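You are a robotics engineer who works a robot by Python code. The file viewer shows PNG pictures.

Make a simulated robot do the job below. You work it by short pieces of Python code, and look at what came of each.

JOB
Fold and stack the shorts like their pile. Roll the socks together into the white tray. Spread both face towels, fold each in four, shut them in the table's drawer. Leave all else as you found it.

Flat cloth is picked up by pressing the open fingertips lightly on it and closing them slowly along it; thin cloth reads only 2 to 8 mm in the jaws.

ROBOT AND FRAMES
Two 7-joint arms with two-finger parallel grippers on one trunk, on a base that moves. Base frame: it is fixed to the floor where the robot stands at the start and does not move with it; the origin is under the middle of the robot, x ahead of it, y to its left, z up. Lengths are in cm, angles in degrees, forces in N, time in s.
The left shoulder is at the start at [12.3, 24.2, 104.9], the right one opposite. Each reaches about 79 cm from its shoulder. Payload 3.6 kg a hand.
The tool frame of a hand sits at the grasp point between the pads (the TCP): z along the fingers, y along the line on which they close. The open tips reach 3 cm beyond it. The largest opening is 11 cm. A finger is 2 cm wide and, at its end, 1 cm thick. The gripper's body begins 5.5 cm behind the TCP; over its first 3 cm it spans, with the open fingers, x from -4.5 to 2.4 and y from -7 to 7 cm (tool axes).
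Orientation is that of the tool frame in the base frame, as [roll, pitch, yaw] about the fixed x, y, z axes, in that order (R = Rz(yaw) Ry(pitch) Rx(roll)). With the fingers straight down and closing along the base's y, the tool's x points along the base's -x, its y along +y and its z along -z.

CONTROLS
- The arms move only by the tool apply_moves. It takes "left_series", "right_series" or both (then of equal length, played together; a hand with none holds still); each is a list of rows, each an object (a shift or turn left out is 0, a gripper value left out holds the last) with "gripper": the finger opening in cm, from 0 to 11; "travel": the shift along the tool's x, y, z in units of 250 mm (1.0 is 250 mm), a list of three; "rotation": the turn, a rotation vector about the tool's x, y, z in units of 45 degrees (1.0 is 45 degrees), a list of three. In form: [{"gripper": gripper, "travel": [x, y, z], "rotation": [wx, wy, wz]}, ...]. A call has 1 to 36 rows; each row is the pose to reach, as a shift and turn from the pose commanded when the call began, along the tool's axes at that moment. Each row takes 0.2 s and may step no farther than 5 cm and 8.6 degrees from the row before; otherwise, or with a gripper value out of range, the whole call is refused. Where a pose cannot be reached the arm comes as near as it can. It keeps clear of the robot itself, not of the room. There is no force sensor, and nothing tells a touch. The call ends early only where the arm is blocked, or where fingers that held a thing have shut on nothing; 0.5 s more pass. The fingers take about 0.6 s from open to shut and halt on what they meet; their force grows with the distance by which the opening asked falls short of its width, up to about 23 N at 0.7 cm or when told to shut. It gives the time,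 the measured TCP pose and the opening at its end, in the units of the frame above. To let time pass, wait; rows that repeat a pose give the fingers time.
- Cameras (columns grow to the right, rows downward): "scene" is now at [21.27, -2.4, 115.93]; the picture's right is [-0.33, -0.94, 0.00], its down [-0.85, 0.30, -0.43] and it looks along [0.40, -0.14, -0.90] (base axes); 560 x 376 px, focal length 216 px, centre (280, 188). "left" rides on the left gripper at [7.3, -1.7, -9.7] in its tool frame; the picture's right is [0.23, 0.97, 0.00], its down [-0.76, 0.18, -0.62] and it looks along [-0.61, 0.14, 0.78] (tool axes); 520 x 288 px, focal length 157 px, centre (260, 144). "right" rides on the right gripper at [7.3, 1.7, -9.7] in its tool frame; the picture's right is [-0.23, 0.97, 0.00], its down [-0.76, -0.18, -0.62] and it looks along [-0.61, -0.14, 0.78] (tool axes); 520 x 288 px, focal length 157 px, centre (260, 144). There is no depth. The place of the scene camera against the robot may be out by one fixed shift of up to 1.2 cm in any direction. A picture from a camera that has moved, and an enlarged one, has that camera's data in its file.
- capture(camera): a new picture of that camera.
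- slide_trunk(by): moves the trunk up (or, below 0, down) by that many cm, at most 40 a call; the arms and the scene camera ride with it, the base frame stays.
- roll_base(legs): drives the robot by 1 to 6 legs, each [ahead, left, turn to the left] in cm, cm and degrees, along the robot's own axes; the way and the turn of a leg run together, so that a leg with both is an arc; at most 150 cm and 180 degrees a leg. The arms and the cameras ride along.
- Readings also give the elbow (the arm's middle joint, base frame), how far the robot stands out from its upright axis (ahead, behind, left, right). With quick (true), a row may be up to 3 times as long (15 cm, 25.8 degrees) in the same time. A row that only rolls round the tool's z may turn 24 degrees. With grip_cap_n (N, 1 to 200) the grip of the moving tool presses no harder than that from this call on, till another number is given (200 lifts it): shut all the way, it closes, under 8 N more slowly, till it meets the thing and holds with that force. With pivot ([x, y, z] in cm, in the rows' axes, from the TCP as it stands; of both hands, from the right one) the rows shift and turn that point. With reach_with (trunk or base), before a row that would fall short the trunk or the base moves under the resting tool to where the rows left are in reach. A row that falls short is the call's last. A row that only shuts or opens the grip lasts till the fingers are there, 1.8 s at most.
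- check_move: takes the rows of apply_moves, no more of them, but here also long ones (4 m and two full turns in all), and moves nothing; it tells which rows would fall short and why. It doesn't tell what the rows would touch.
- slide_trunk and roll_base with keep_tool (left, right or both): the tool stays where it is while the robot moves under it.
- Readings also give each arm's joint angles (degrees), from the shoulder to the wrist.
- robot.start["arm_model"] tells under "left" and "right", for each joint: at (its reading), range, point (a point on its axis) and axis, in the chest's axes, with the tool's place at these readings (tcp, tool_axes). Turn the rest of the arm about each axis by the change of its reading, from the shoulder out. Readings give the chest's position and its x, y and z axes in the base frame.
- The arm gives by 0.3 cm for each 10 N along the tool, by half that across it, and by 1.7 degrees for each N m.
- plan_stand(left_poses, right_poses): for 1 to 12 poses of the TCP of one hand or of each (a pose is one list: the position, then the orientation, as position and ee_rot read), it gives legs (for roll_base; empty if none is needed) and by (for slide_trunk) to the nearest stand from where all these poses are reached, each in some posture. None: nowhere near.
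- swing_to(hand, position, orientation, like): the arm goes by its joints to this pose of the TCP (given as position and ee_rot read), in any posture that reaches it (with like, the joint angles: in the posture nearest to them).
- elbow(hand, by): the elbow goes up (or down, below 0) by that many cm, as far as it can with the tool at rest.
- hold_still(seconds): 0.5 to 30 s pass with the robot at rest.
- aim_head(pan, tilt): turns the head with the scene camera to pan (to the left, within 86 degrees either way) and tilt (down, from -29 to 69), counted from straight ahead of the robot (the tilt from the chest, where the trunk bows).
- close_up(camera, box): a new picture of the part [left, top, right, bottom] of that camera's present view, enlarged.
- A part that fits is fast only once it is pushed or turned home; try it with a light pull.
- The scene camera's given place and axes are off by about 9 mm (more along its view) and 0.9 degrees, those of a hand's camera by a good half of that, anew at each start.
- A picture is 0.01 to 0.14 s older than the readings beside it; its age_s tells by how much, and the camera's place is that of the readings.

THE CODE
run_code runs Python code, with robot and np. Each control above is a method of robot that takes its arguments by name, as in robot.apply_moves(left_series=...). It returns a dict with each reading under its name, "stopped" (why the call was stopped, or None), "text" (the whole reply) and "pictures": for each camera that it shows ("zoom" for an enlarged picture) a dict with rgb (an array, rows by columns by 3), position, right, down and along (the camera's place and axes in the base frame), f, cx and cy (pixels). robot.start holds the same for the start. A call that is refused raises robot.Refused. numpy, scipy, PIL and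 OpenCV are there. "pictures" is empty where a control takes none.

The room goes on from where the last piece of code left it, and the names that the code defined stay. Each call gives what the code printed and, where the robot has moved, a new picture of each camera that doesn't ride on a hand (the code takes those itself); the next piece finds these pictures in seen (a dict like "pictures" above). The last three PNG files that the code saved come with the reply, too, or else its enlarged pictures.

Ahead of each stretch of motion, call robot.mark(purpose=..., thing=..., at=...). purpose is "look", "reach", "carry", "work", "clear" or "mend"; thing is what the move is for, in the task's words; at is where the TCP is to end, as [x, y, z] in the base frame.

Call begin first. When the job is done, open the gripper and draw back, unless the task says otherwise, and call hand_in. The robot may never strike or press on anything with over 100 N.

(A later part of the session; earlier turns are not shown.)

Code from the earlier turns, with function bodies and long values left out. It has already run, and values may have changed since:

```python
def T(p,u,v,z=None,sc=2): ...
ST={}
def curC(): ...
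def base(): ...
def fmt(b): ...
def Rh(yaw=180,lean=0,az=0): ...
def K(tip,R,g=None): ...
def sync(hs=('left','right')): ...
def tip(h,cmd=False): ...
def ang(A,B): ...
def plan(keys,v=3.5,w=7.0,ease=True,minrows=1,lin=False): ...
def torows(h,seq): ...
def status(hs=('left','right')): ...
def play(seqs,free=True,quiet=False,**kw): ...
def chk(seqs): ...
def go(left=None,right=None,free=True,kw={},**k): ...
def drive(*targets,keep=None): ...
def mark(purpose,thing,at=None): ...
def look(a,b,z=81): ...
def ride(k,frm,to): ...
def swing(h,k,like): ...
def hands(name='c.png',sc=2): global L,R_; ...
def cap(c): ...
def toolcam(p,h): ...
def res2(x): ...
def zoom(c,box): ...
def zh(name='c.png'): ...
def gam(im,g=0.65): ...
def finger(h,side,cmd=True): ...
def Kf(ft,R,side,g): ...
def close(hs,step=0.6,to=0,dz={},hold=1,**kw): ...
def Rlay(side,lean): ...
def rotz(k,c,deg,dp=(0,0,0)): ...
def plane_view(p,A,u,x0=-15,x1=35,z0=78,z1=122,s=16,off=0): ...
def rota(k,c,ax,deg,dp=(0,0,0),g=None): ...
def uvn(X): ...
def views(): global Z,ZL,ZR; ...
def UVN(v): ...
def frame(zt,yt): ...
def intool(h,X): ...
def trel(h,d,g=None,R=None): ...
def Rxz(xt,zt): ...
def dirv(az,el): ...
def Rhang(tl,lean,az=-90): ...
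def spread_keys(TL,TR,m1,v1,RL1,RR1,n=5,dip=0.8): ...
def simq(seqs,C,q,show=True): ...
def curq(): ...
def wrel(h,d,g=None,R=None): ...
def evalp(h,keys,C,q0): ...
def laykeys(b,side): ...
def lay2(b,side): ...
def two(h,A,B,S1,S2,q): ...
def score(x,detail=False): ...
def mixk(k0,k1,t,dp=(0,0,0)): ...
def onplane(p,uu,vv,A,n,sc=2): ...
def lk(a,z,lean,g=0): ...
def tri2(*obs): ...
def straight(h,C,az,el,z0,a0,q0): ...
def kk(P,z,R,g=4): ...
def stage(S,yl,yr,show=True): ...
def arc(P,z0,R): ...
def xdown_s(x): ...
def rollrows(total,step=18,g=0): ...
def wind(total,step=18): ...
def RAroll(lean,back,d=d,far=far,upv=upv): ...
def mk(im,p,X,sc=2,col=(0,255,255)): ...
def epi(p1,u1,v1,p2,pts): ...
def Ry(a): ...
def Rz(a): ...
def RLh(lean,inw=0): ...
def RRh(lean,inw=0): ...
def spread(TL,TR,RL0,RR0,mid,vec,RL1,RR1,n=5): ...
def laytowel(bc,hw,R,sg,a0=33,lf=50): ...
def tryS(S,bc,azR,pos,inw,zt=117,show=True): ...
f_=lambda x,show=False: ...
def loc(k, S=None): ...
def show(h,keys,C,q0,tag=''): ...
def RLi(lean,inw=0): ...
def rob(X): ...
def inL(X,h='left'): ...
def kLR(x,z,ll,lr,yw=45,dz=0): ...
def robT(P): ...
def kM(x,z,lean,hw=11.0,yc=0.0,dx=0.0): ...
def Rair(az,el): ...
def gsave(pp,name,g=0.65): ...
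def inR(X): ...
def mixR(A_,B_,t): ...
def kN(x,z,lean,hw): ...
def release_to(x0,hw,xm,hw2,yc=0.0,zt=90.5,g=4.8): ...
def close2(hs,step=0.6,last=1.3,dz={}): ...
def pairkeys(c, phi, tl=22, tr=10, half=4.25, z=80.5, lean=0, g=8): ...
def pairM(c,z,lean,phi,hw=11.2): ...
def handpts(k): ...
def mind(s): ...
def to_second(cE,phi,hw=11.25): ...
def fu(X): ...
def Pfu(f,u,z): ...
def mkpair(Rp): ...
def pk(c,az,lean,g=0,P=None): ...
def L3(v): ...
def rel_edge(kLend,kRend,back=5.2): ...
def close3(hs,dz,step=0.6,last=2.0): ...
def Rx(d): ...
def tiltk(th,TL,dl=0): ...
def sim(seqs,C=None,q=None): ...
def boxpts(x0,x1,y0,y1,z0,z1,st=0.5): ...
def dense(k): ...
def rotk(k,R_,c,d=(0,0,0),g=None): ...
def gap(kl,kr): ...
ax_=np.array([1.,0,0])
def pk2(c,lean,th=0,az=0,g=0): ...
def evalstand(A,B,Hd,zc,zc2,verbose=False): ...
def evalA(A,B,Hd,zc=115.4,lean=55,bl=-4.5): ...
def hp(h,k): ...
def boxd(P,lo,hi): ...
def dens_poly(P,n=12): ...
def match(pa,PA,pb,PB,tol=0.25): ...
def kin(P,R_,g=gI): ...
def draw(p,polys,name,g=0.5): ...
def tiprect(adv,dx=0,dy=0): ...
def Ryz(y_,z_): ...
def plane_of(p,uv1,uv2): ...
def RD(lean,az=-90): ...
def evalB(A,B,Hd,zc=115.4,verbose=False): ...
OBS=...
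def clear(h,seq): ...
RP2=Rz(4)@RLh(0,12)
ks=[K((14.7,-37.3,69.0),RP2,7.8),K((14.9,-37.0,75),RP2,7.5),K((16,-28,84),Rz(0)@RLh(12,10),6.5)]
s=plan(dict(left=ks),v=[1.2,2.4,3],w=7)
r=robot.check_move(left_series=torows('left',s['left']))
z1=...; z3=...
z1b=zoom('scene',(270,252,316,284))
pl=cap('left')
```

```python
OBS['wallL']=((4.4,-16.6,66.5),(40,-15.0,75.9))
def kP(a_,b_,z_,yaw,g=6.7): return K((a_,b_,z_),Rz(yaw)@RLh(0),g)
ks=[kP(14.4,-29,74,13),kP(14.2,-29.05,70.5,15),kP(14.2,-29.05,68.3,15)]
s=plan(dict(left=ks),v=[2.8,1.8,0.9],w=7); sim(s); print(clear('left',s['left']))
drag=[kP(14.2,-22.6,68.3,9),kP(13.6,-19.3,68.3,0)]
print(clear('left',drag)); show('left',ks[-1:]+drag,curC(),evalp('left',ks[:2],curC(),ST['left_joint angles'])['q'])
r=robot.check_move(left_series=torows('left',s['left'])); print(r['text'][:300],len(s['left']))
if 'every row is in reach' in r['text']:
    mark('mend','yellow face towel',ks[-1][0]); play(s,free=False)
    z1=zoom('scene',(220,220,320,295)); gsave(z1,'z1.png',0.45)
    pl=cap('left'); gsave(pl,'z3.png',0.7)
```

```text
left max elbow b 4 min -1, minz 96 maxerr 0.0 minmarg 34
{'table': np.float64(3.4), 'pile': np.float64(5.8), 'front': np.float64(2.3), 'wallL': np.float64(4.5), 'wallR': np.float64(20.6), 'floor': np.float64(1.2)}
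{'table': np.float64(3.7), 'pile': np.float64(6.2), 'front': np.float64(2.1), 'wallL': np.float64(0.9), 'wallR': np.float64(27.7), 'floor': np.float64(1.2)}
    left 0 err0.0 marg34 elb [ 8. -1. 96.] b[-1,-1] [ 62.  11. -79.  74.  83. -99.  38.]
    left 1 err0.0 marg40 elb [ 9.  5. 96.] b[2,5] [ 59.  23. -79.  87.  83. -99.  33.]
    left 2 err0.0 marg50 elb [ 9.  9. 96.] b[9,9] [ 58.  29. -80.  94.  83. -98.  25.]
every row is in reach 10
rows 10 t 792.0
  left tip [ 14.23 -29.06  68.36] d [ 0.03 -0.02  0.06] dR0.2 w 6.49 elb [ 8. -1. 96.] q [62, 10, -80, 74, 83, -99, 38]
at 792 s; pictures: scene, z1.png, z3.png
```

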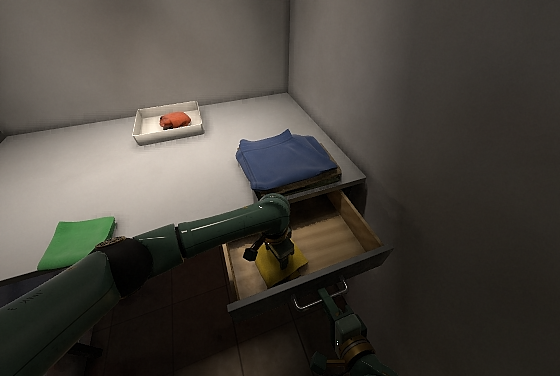

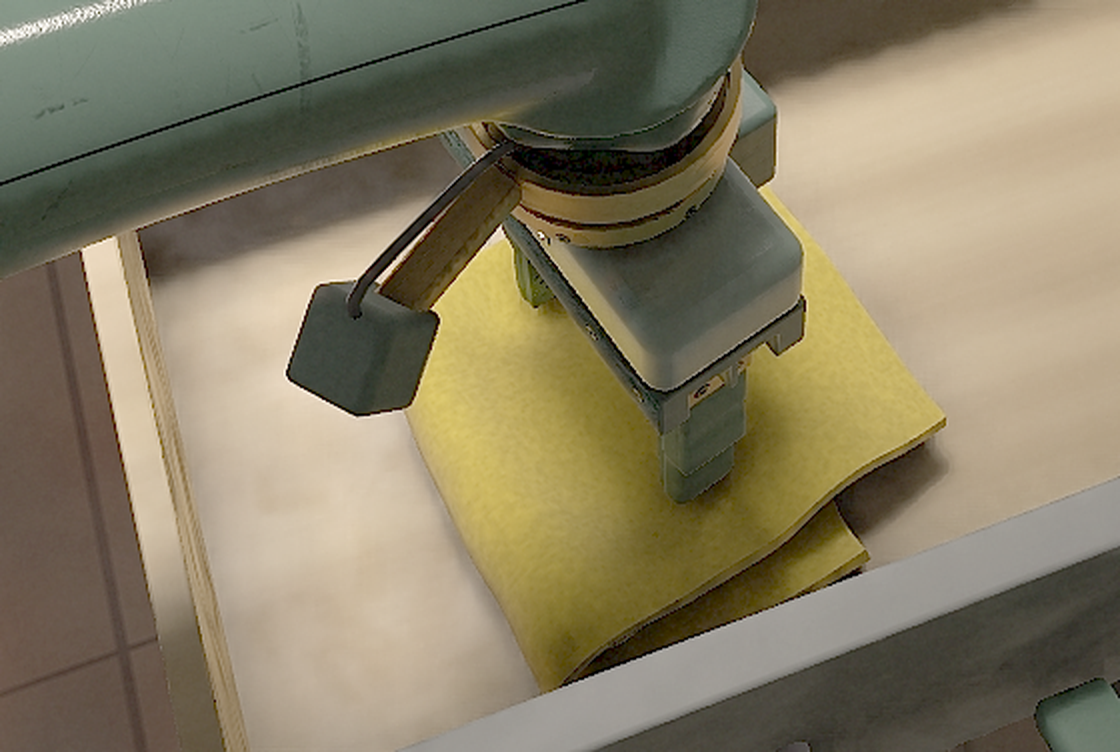

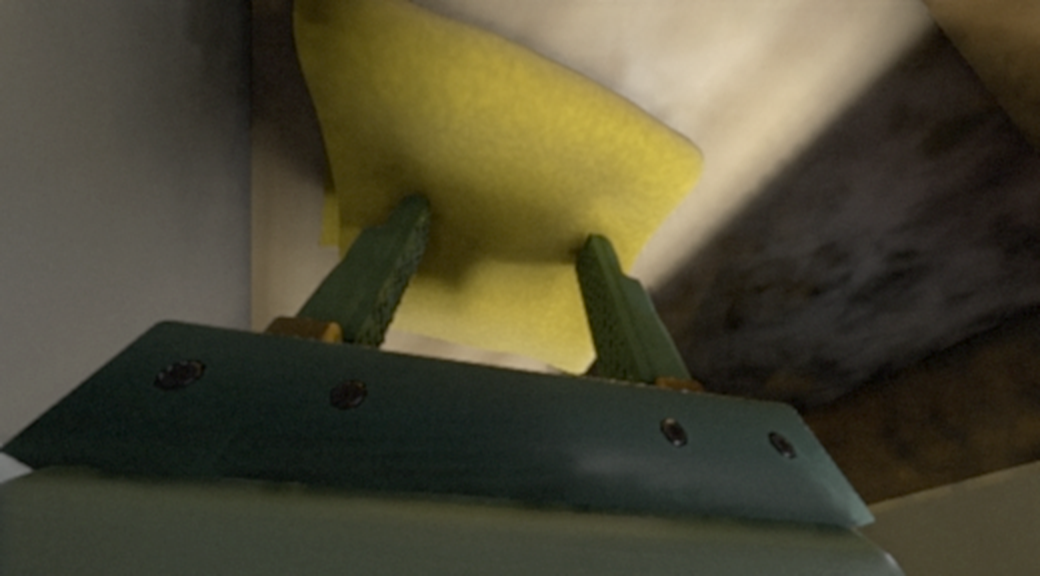

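```python
ks=[kP(15.2,-22.6,68.22,9),kP(14.9,-20.9,68.22,4.5)]
s=plan(dict(left=ks),v=[1.3,0.8],w=4)
print(clear('left',s['left']))
mark('mend','yellow face towel',ks[-1][0]); play(s,free=False)
z1=zoom('scene',(215,230,300,297)); gsave(z1,'z1.png',0.4)
pl=cap('left'); gsave(pl,'z3.png',0.7)
```

```text
{'table': np.float64(2.6), 'pile': np.float64(5.1), 'front': np.float64(2.5), 'wallL': np.float64(1.5), 'wallR': np.float64(21.3), 'floor': np.float64(1.1)}
rows 9 t 794.5
  left tip [ 14.96 -20.99  68.39] d [ 0.06 -0.07  0.17] dR0.3 w 6.7 elb [ 9.  7. 96.] q [60, 26, -79, 89, 83, -98, 27]
at 795 s; pictures: scene, z1.png, z3.png
```

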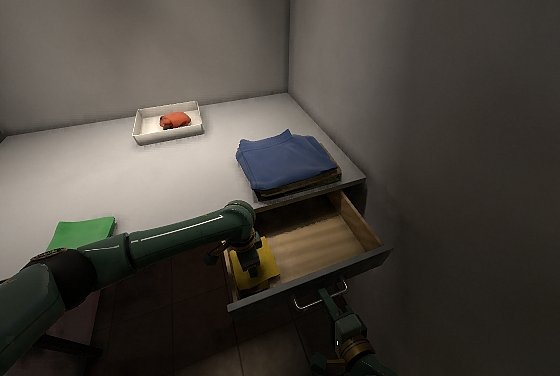

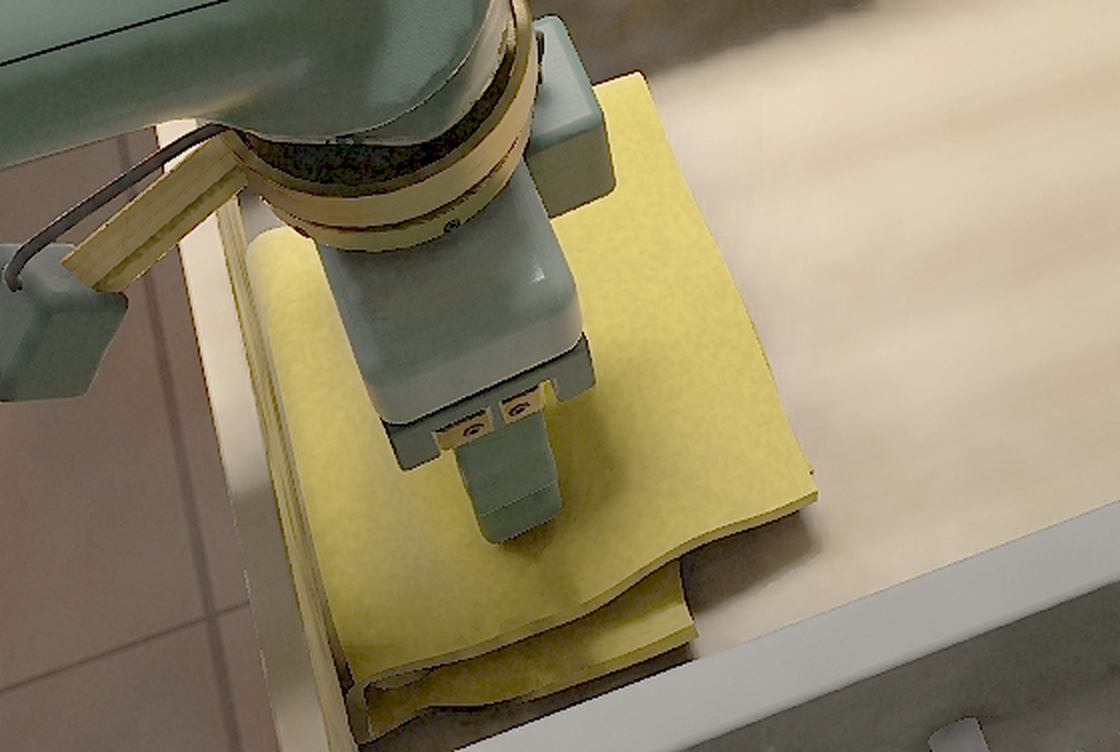

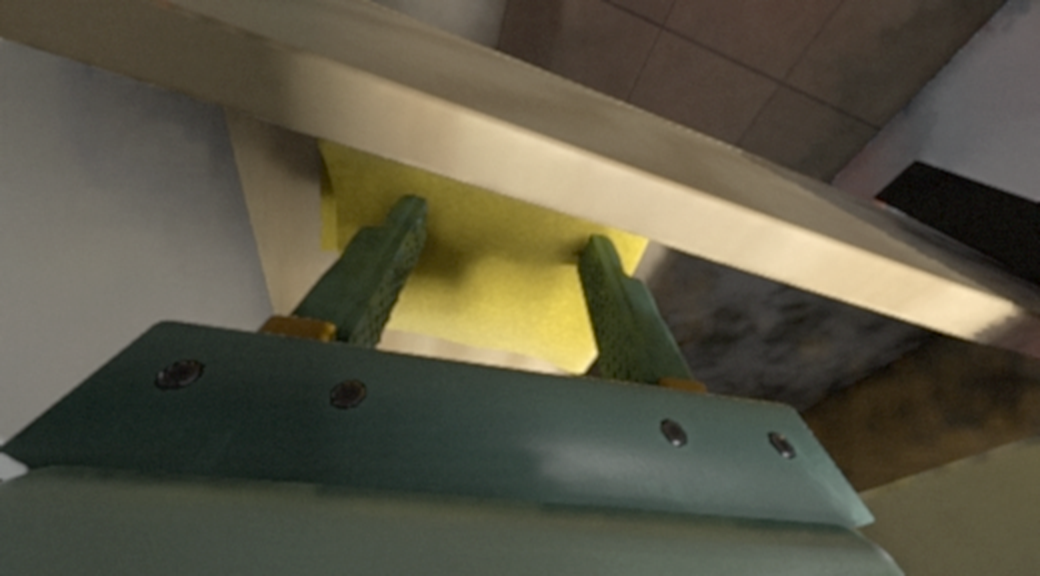

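```python
print('gap finger-wall',T(z1,492,543,68.4).round(1),T(z1,335,640,68.4).round(1))
s=dict(left=[kP(14.8,-20.6,68.36,4),kP(14.6,-20.1,68.4,2.5),kP(14.4,-19.6,68.4,1),kP(14.3,-19.3,68.4,0)])
mark('mend','yellow face towel',s['left'][-1][0]); play(s,free=False)
z1=zoom('scene',(215,230,300,297)); gsave(z1,'z1.png',0.4)
pl=cap('left'); gsave(pl,'z3.png',0.7)
```

```text
gap finger-wall [ 11.4 -21.5  68.4] [ 10.4 -17.3  68.4]
rows 4 t 795.9
  left tip [ 14.31 -19.47  68.43] d [-0.01 -0.16  0.03] dR0.5 w 6.66 elb [ 9.  9. 96.] q [59, 28, -80, 93, 83, -98, 24]
at 796 s; pictures: scene, z1.png, z3.png
```

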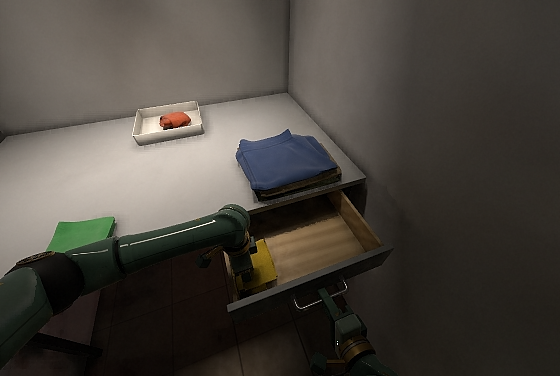

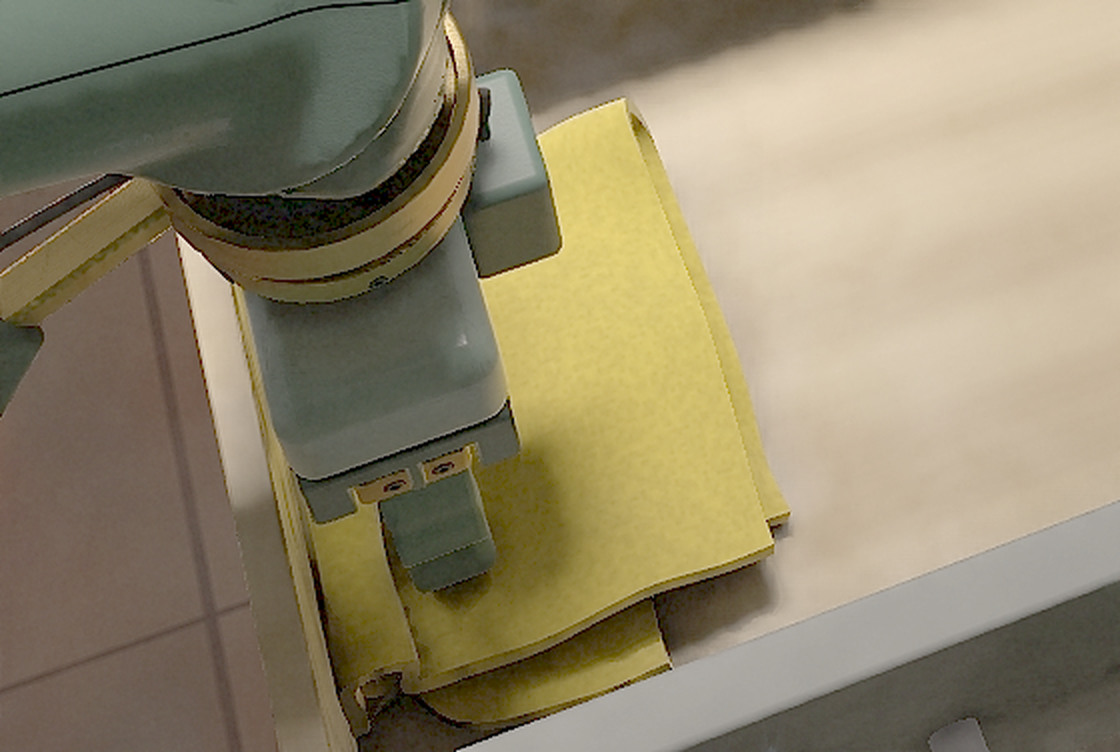

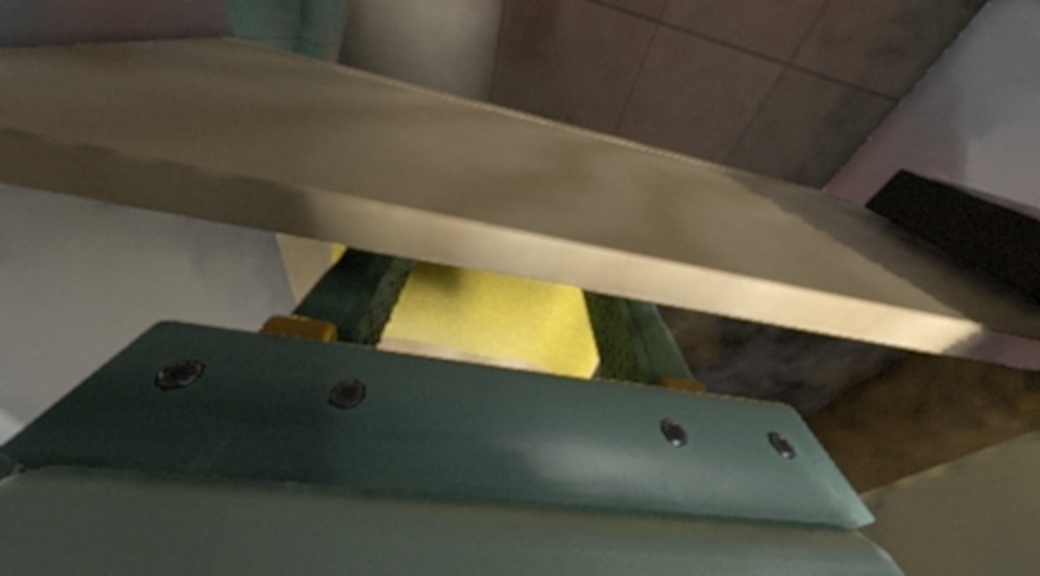

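```python
ks=[kP(14.6,-20.3,68.25,0.5),kP(15.6,-26.0,68.25,4)]
s=plan(dict(left=ks),v=[0.9,1.3],w=4)
s['left']+=[kP(15.6,-26.0,69.0,4),kP(15.6,-25.9,70.6,4),kP(15.6,-25.5,73,4),kP(15.6,-24.8,76,4),kP(15.6,-24.0,78.6,4),kP(15.6,-23.5,80,4)]
print(clear('left',s['left']))
mark('mend','yellow face towel',s['left'][-1][0]); play(s)
z1=zoom('scene',(225,225,315,297)); gsave(z1,'z1.png',0.45)
z3=zoom('left',(150,0,370,170)); gsave(z3,'z3.png',0.7)
```

```text
{'table': np.float64(2.6), 'pile': np.float64(5.1), 'front': np.float64(2.9), 'wallL': np.float64(1.0), 'wallR': np.float64(24.8), 'floor': np.float64(1.2)}
rows 14 t 799.3
  left tip [ 15.63 -23.49  79.93] d [ 0.02  0.01 -0.07] dR0.2 w 6.73 elb [ 13.   5. 102.] q [73, 25, -78, 97, 102, -113, 40]
at 799 s; pictures: scene, z1.png, z3.png
```

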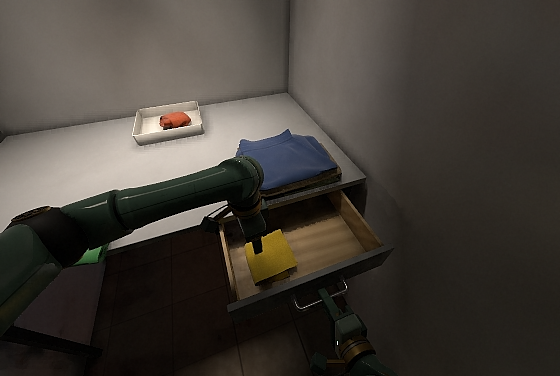

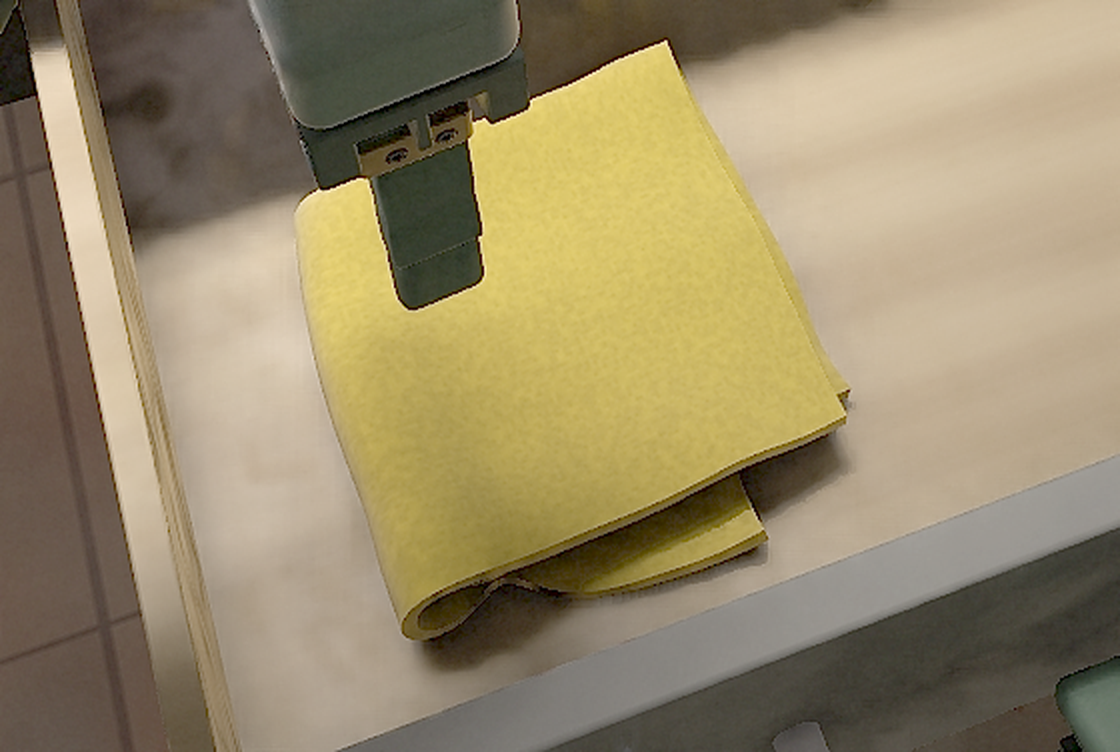

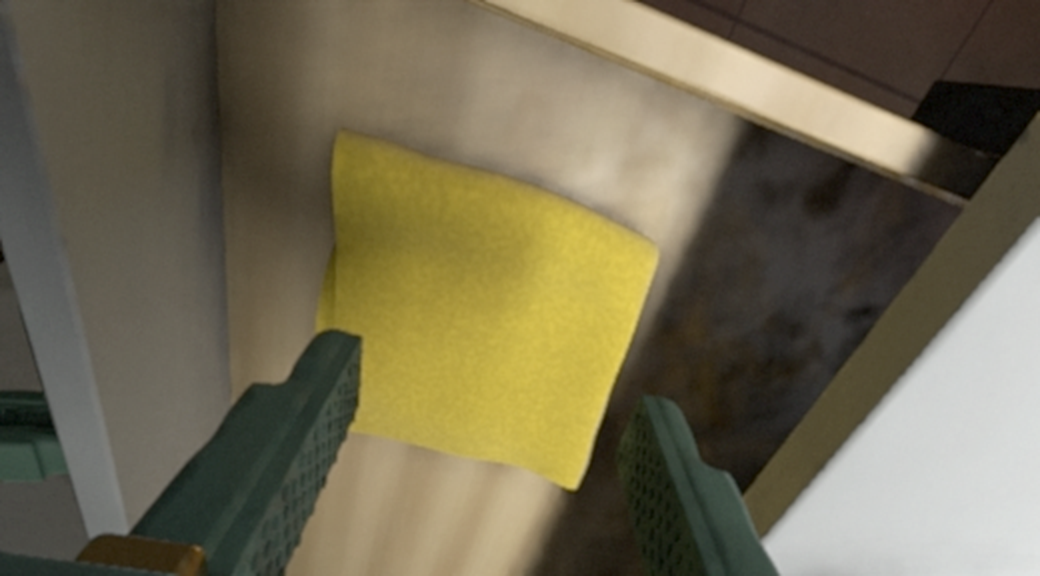

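```python
print('L4',T(z1,843,421,68.2).round(1),'L3',T(z1,850,393,67.7).round(1),'L1',T(z1,766,540,67.4).round(1),'crease end',T(z1,667,43,69).round(1),'O',T(z1,298,205,69.5).round(1))
print('apex open side',tri2((z1,408,632),(z3,340,133)),'O',tri2((z1,298,205),(z3,657,247)),'crease end',tri2((z1,667,43),(z3,574,489)))
for a_ in (8,8.7,9.4): print(a_,[onplane(z1,u,v,(a_,0,0),ax_).round(1).tolist()[1:] for u,v in ((403,625),(425,640),(470,612),(505,581),(570,597),(450,590),(600,525))])
z1b=zoom('scene',(255,262,303,290)); gsave(z1b,'z1.png',0.35)
```

```text
L4 [ 10.6 -35.   68.2] L3 [ 11.5 -35.7  67.7] L1 [  8.5 -31.9  67.4] crease end [ 23.5 -34.4  69. ] O [ 21.6 -22.1  69.5]
apex open side (array([  8.88, -21.42,  68.52]), array([0.61, 0.61])) O (array([ 21.89, -21.63,  68.35]), array([0.64, 0.64])) crease end (array([ 23.13, -34.23,  68.73]), array([0.53, 0.53]))
8 [[-21.9, 71.9], [-22.3, 70.4], [-23.6, 71.2], [-24.6, 72.3], [-26.2, 69.8], [-23.2, 73.0], [-27.1, 73.7]]
8.7 [[-21.9, 70.0], [-22.4, 68.5], [-23.7, 69.3], [-24.7, 70.5], [-26.3, 67.9], [-23.3, 71.2], [-27.3, 71.9]]
9.4 [[-21.9, 68.2], [-22.4, 66.6], [-23.7, 67.4], [-24.8, 68.6], [-26.5, 66.0], [-23.3, 69.3], [-27.5, 70.1]]
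at 799 s; pictures: z1.png
```

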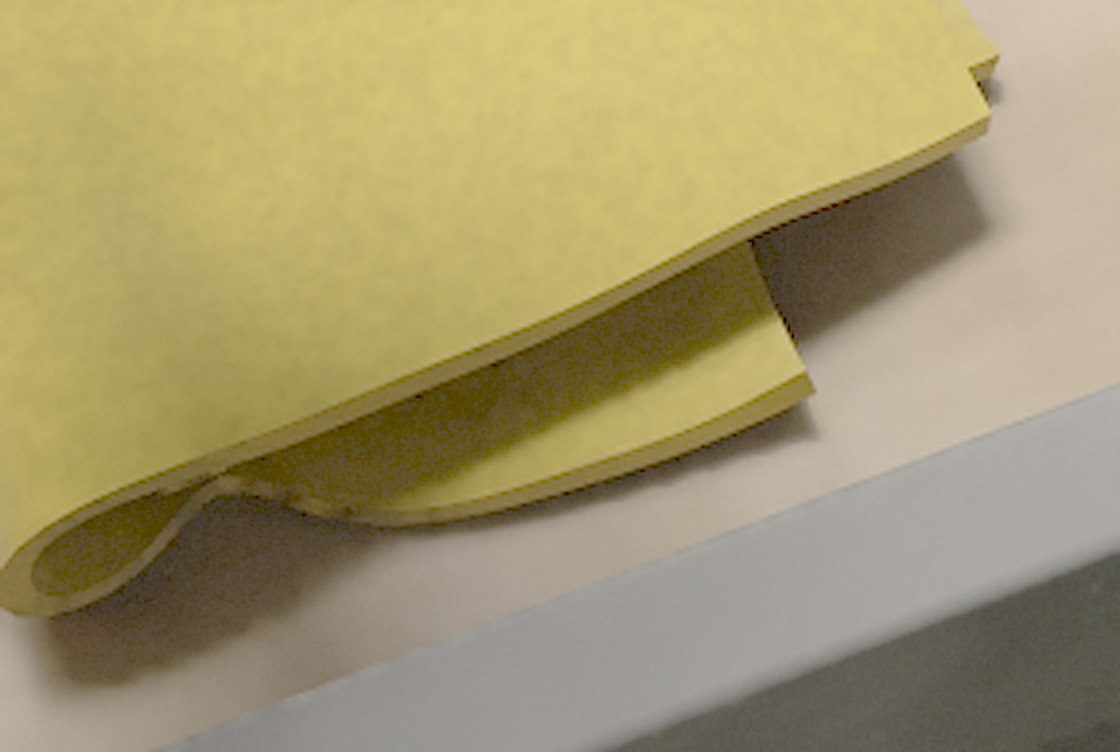

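```python
ks=[kP(14.6,-25.0,73,2,7.4),kP(14.6,-24.8,71.0,2,7.4),kP(14.6,-23.3,68.9,2,7.4),kP(14.6,-23.0,68.0,2,7.4)]
s=plan(dict(left=ks),v=[2.6,1.6,1.0,0.7],w=6)
s['left']+=[kP(14.6,-23.0,68.0,2,7.4)]
print(clear('left',s['left']))
mark('mend','yellow face towel',ks[-1][0]); play(s,free=False)
z1=zoom('scene',(225,225,315,297)); gsave(z1,'z1.png',0.4)
```

```text
{'table': np.float64(3.7), 'pile': np.float64(5.3), 'front': np.float64(3.0), 'wallL': np.float64(3.1), 'wallR': np.float64(26.5), 'floor': np.float64(0.9)}
rows 11 t 801.7
  left tip [ 14.54 -23.11  68.28] d [-0.06 -0.1   0.28] dR0.2 w 7.41 elb [ 9.  5. 96.] q [60, 22, -80, 86, 83, -98, 26]
at 802 s; pictures: scene, z1.png
```

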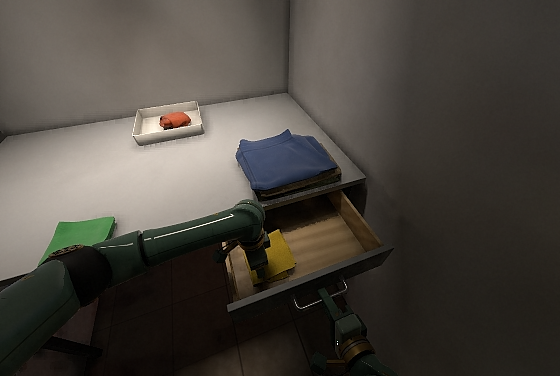

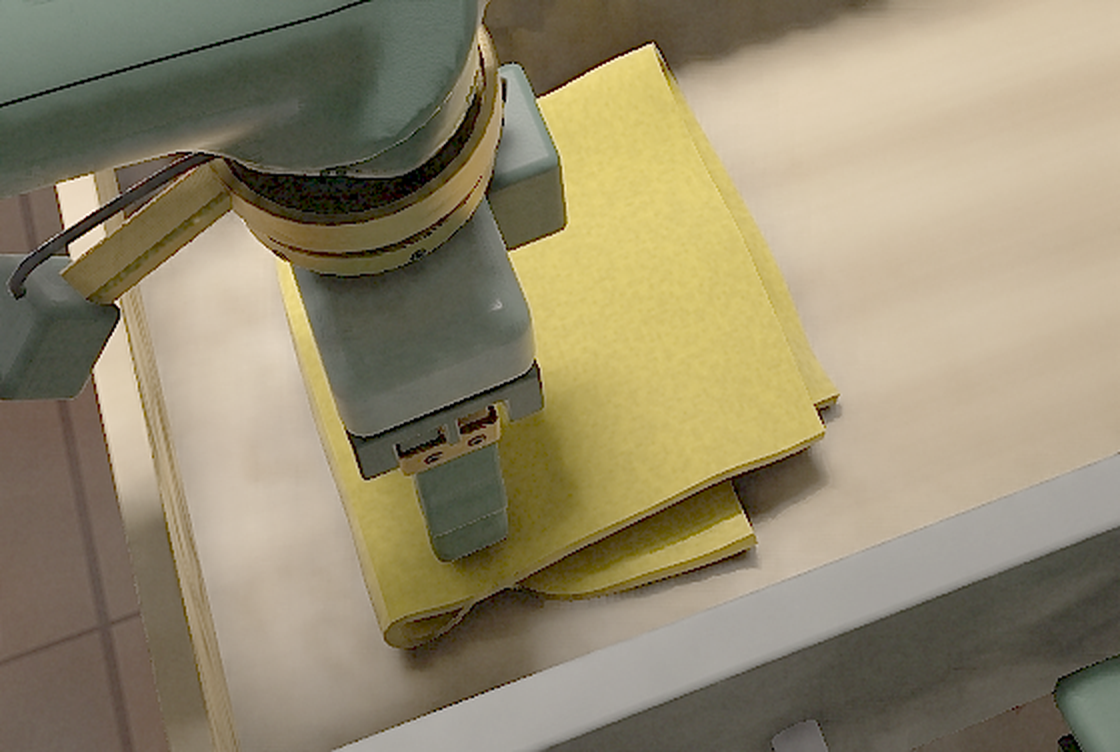

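```python
import inspect
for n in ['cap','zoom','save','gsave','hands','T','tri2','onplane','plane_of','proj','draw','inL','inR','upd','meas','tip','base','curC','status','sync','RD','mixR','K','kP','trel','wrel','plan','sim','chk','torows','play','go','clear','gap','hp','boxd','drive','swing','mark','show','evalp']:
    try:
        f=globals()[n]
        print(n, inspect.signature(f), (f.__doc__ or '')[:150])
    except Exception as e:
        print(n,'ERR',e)
status()
print(OBS)
```

```text
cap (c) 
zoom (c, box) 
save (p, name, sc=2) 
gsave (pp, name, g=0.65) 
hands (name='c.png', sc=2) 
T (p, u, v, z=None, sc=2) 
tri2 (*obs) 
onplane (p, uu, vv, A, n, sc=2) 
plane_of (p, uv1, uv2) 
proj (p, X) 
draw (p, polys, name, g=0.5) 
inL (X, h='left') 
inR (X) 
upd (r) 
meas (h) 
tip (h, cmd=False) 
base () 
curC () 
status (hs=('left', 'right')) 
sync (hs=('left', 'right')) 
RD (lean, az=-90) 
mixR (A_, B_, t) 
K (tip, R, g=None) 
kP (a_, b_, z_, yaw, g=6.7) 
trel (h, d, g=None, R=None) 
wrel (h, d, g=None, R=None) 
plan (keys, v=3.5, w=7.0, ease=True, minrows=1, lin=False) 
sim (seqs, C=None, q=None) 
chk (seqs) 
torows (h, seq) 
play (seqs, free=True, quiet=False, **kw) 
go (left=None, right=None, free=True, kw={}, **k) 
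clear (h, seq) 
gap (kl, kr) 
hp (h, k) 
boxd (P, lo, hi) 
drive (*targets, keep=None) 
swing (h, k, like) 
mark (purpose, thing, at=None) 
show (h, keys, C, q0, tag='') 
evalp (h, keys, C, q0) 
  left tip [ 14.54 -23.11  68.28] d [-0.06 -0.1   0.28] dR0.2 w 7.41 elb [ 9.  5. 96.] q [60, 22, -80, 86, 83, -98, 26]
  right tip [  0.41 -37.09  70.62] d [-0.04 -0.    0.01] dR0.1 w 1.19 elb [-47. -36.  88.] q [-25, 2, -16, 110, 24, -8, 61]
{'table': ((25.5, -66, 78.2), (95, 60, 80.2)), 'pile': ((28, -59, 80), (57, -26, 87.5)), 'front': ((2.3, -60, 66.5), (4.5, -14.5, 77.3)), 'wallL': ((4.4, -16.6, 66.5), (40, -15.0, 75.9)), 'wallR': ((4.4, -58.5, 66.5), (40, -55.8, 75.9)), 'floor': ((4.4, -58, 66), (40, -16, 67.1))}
at 802 s; pictures: none, as the robot has not moved
```

```python
p=cap('scene'); gsave(p,'s.png',0.8)
hands('c.png')
```

```text
at 802 s; pictures: s.png, c.png
```

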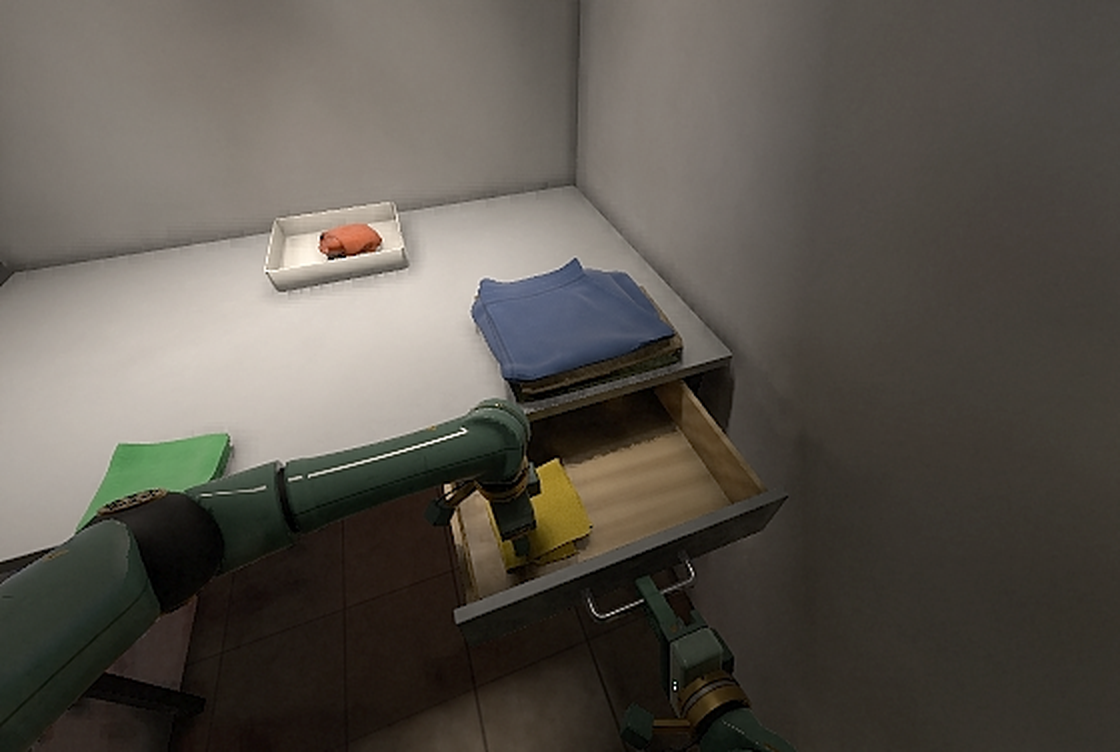

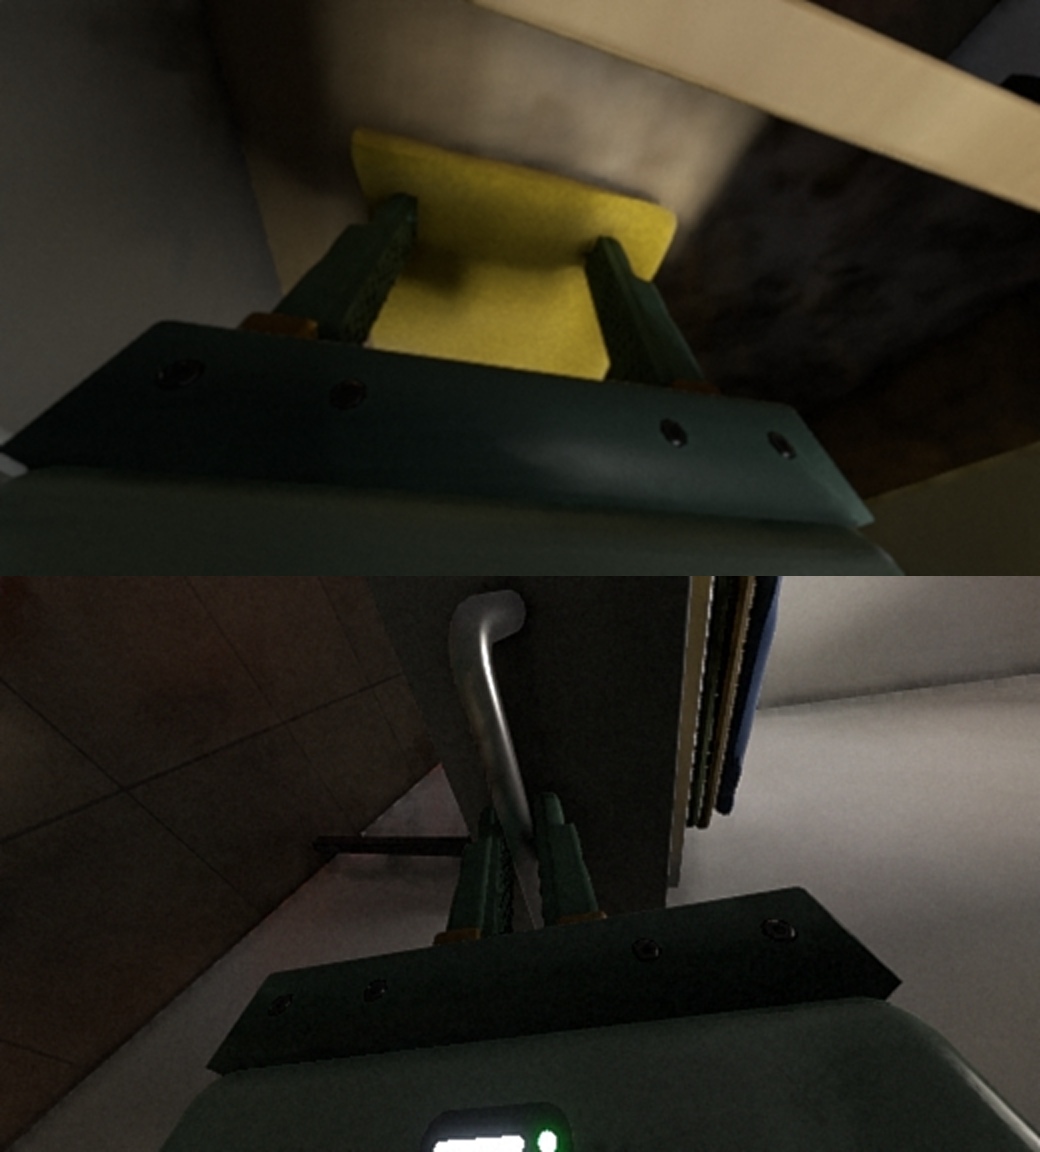

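```python
np.set_printoptions(suppress=True,precision=2)
print(RLh(0)); print(RLh(38)); print(RD(38)); print(RD(50,-13))
k1=[wrel('left',(0,0,5),7.4), K((14.0,-22.5,84),Rz(-8)@RLh(6),6.5)]
keys=k1+[K((16,-8,91),RD(25,-20),5.5),K((18.5,10,89),RD(45,-16),5),K((21.3,16.6,86),RD(50,-16),5)]
s=plan(dict(left=keys)); print(len(s['left'])); sim(s); print(clear('left',s['left'])); chk(s)
q=show('left',keys,curC(),np.array(ST['left']['q']) if 'left' in ST and 'q' in ST['left'] else np.array([60,22,-80,86,83,-98,26.]))
```

```text
[[ 0.  1.  0.]
 [ 1. -0.  0.]
 [ 0.  0. -1.]]
[[ 0.    0.79  0.62]
 [ 1.   -0.    0.  ]
 [ 0.    0.62 -0.79]]
[[ 1.   -0.    0.  ]
 [ 0.   -0.79 -0.62]
 [ 0.    0.62 -0.79]]
[[ 0.22  0.63  0.75]
 [ 0.97 -0.14 -0.17]
 [ 0.    0.77 -0.64]]
19
   left max elbow b 35 min 5, minz 97 maxerr 3.6 minmarg 4
{'table': np.float64(3.7), 'pile': np.float64(6.2), 'front': np.float64(3.1), 'wallL': np.float64(4.1), 'wallR': np.float64(28.1), 'floor': np.float64(2.2)}
left hand would fall short: row 12, 13, 14, 15, 16, 17, 18, 19, 20 (row 12: joint 4 at its end (1 is at the shoulder); short by 3.3 cm and 4.0 degrees; another posture of the arm reaches the last pose; with reach_with the robot looks for a place from which the rows are in reach)
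    left 0 err0.0 marg46 elb [11.  5. 98.] b[5,5] [  65.   24.  -79.   92.   91. -105.   32.]
    left 1 err0.0 marg35 elb [ 13.   7. 104.] b[6,7] [  77.   28.  -80.  109.  104. -118.   40.]
    left 2 err0.0 marg2 elb [  8.  24. 108.] b[10,24] [  72.   62.  -70.  142.   90. -110.   21.]
    left 3 err2.6 marg2 elb [-10.  35. 120.] b[27,35] [ 60. 108. -85. 142.  26. -42.   3.]
    left 4 err0.0 marg8 elb [-12.  35. 119.] b[35,35] [  68.  110. -101.  130.   -1.  -28.   13.]
at 802 s; pictures: scene
```

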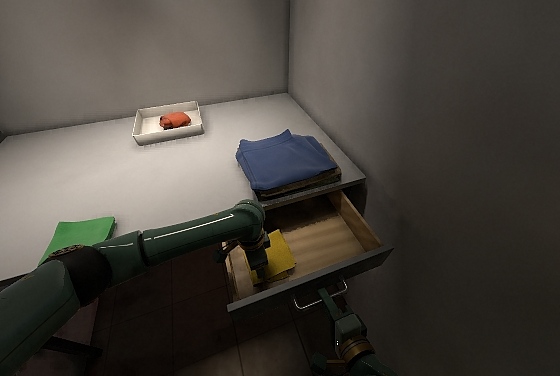

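```python
q0=np.array(ST['left_joint angles'],float)
for mid in [[K((21,-10,92),RD(22,-22),5.5),K((24.5,6,89.5),RD(42,-20),5)],
            [K((24,-12,92),RD(25,-35),5.5),K((26,4,90),RD(42,-25),5)],
            [K((24,-12,92),RD(38,-55),5.5)],
            [K((22,-12,91),RD(18,-15),5.5),K((26,4,89),RD(36,-16),5)]]:
    keys=[wrel('left',(0,0,5),7.4), K((15.0,-22,83),Rz(-6)@RLh(4),6.5)]+mid+[K((22.3,16.4,85.3),RD(50,-16),5)]
    s=plan(dict(left=keys)); print(len(s['left'])); sim(s); print(clear('left',s['left'])); chk(s)
    q=show('left',keys,curC(),q0)
```

```text
19
   left max elbow b 35 min 5, minz 97 maxerr 0.0 minmarg 9
{'table': np.float64(3.7), 'pile': np.float64(6.2), 'front': np.float64(3.1), 'wallL': np.float64(4.2), 'wallR': np.float64(28.1), 'floor': np.float64(2.3)}
every row is in reach
    left 0 err0.0 marg46 elb [11.  5. 98.] b[5,5] [  65.   24.  -79.   92.   91. -105.   32.]
    left 1 err0.0 marg38 elb [ 13.   7. 104.] b[6,7] [  76.   29.  -79.  106.  104. -116.   37.]
    left 2 err0.0 marg16 elb [ 10.  21. 108.] b[10,21] [  74.   57.  -66.  128.   96. -111.   10.]
    left 3 err0.0 marg9 elb [ -4.  34. 116.] b[25,34] [ 50.  95. -63. 134.  49. -52. -11.]
    left 4 err0.0 marg11 elb [-10.  35. 119.] b[34,35] [ 56. 107. -92. 128.  -7. -29.  23.]
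20
   left max elbow b 35 min 5, minz 97 maxerr 0.0 minmarg 13
{'table': np.float64(3.7), 'pile': np.float64(6.2), 'front': np.float64(3.1), 'wallL': np.float64(4.2), 'wallR': np.float64(28.1), 'floor': np.float64(2.3)}
every row is in reach
    left 0 err0.0 marg46 elb [11.  5. 98.] b[5,5] [  65.   24.  -79.   92.   91. -105.   32.]
    left 1 err0.0 marg38 elb [ 13.   7. 104.] b[6,7] [  76.   29.  -79.  106.  104. -116.   37.]
    left 2 err0.0 marg22 elb [  9.  21. 106.] b[10,21] [  70.   55.  -60.  122.   92. -102.  -13.]
    left 3 err0.0 marg13 elb [ -3.  33. 115.] b[24,33] [ 45.  92. -55. 131.  56. -51. -21.]
    left 4 err0.0 marg12 elb [ -9.  35. 120.] b[34,35] [ 53. 107. -89. 128.  -8. -29.  25.]
23
   left max elbow b 35 min 5, minz 97 maxerr 0.0 minmarg 10
{'table': np.float64(3.7), 'pile': np.float64(6.2), 'front': np.float64(3.1), 'wallL': np.float64(4.2), 'wallR': np.float64(28.1), 'floor': np.float64(2.3)}
every row is in reach
    left 0 err0.0 marg46 elb [11.  5. 98.] b[5,5] [  65.   24.  -79.   92.   91. -105.   32.]
    left 1 err0.0 marg38 elb [ 13.   7. 104.] b[6,7] [  76.   29.  -79.  106.  104. -116.   37.]
    left 2 err0.0 marg19 elb [  5.  26. 106.] b[10,26] [ 58.  65. -53. 125.  83. -73. -49.]
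    left 3 err0.0 marg11 elb [ -9.  35. 120.] b[29,35] [ 50. 107. -87. 128.  -9. -30.  27.]
19
   left max elbow b 35 min 5, minz 97 maxerr 0.0 minmarg 14
{'table': np.float64(3.7), 'pile': np.float64(6.2), 'front': np.float64(3.1), 'wallL': np.float64(4.2), 'wallR': np.float64(28.1), 'floor': np.float64(2.3)}
every row is in reach
    left 0 err0.0 marg46 elb [11.  5. 98.] b[5,5] [  65.   24.  -79.   92.   91. -105.   32.]
    left 1 err0.0 marg38 elb [ 13.   7. 104.] b[6,7] [  76.   29.  -79.  106.  104. -116.   37.]
    left 2 err0.0 marg23 elb [ 11.  18. 108.] b[10,18] [  78.   50.  -69.  121.  100. -115.   19.]
    left 3 err0.0 marg14 elb [ -1.  32. 113.] b[21,32] [ 55.  85. -61. 130.  64. -69. -10.]
    left 4 err0.0 marg12 elb [ -9.  35. 120.] b[33,35] [ 55. 107. -91. 128.  -7. -29.  23.]
at 802 s; pictures: scene
```

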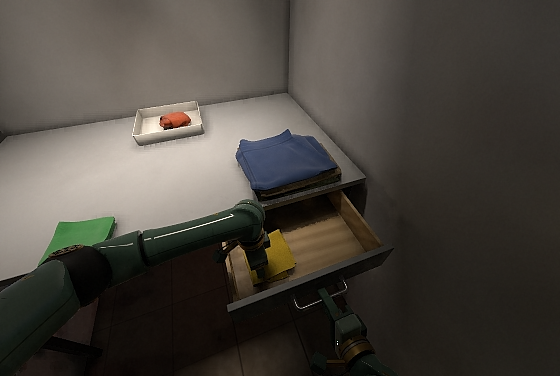

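```python
mark('clear','yellow face towel',(15,-22,86))
go(left=[wrel('left',(0,0,5),7.4), K((15.0,-22,83),Rz(-6)@RLh(4),6.5)])
Ly=cap('left'); gsave(Ly,'l.png',0.7)
z=zoom('scene',[210,195,350,300]); gsave(z,'z.png',0.7)
```

```text
rows 6 t 803.5
  left tip [ 15.03 -22.01  83.02] d [ 0.03 -0.02  0.02] dR0.2 w 6.63 elb [ 13.   7. 103.] q [76, 29, -79, 106, 104, -117, 38]
at 803 s; pictures: scene, l.png, z.png
```

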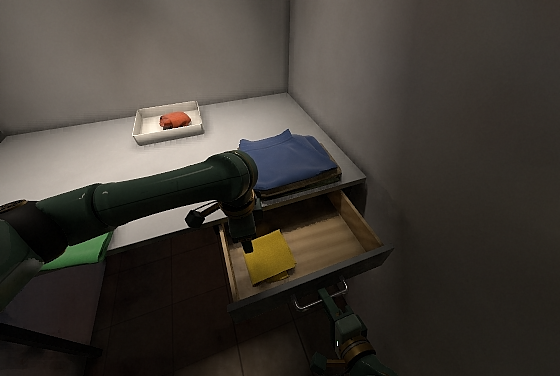

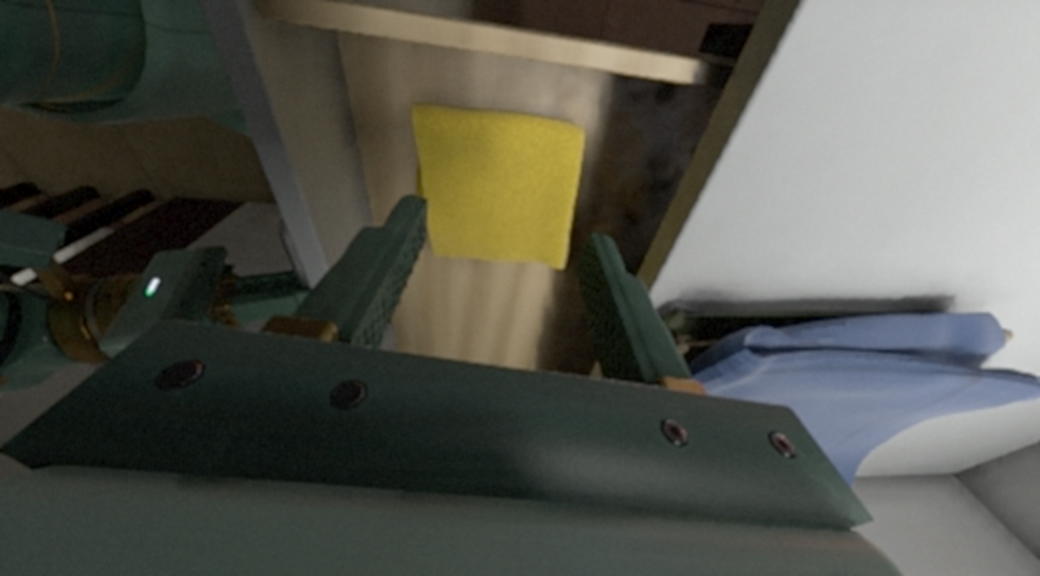

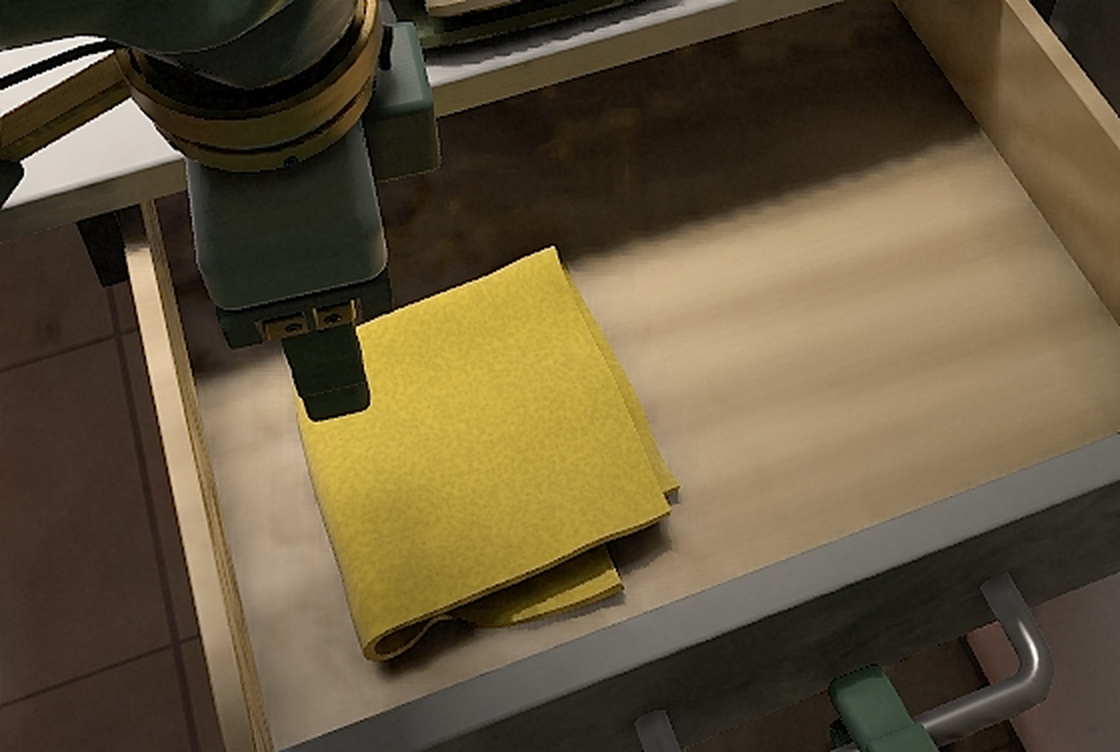

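```python
zy=z
for n,(u,v,zz) in dict(top_near=(668,512,69.2),sec_near=(680,488,68.6),low_near=(622,590,67.5),top_far=(554,247,69),fold_near=(370,655,68.3),hump=(435,618,69),lowfoot=(500,627,67.4),lowhid=(607,548,67.8)).items():
    print(n,T(zy,u,v,zz).round(1))
for n,(u,v) in dict(fn=(414,105),ff=(584,127),tf=(565,268),tn=(434,255)).items(): print(n,T(Ly,u,v,69).round(1))
z2=zoom('scene',[250,255,305,295]); gsave(z2,'z2.png',0.6)
```

```text
top_near [ 10.1 -34.1  69.2]
sec_near [ 11.1 -35.1  68.6]
low_near [  8.4 -31.5  67.5]
top_far [ 23.5 -34.   69. ]
fold_near [  9.1 -21.4  68.3]
hump [  9.3 -24.1  69. ]
lowfoot [  8.7 -26.5  67.4]
lowhid [ 10.1 -31.5  67.8]
fn [  9. -20.  69.]
ff [ 21.4 -20.2  69. ]
tf [ 22.7 -33.2  69. ]
tn [  9.7 -32.6  69. ]
at 803 s; pictures: z2.png
```

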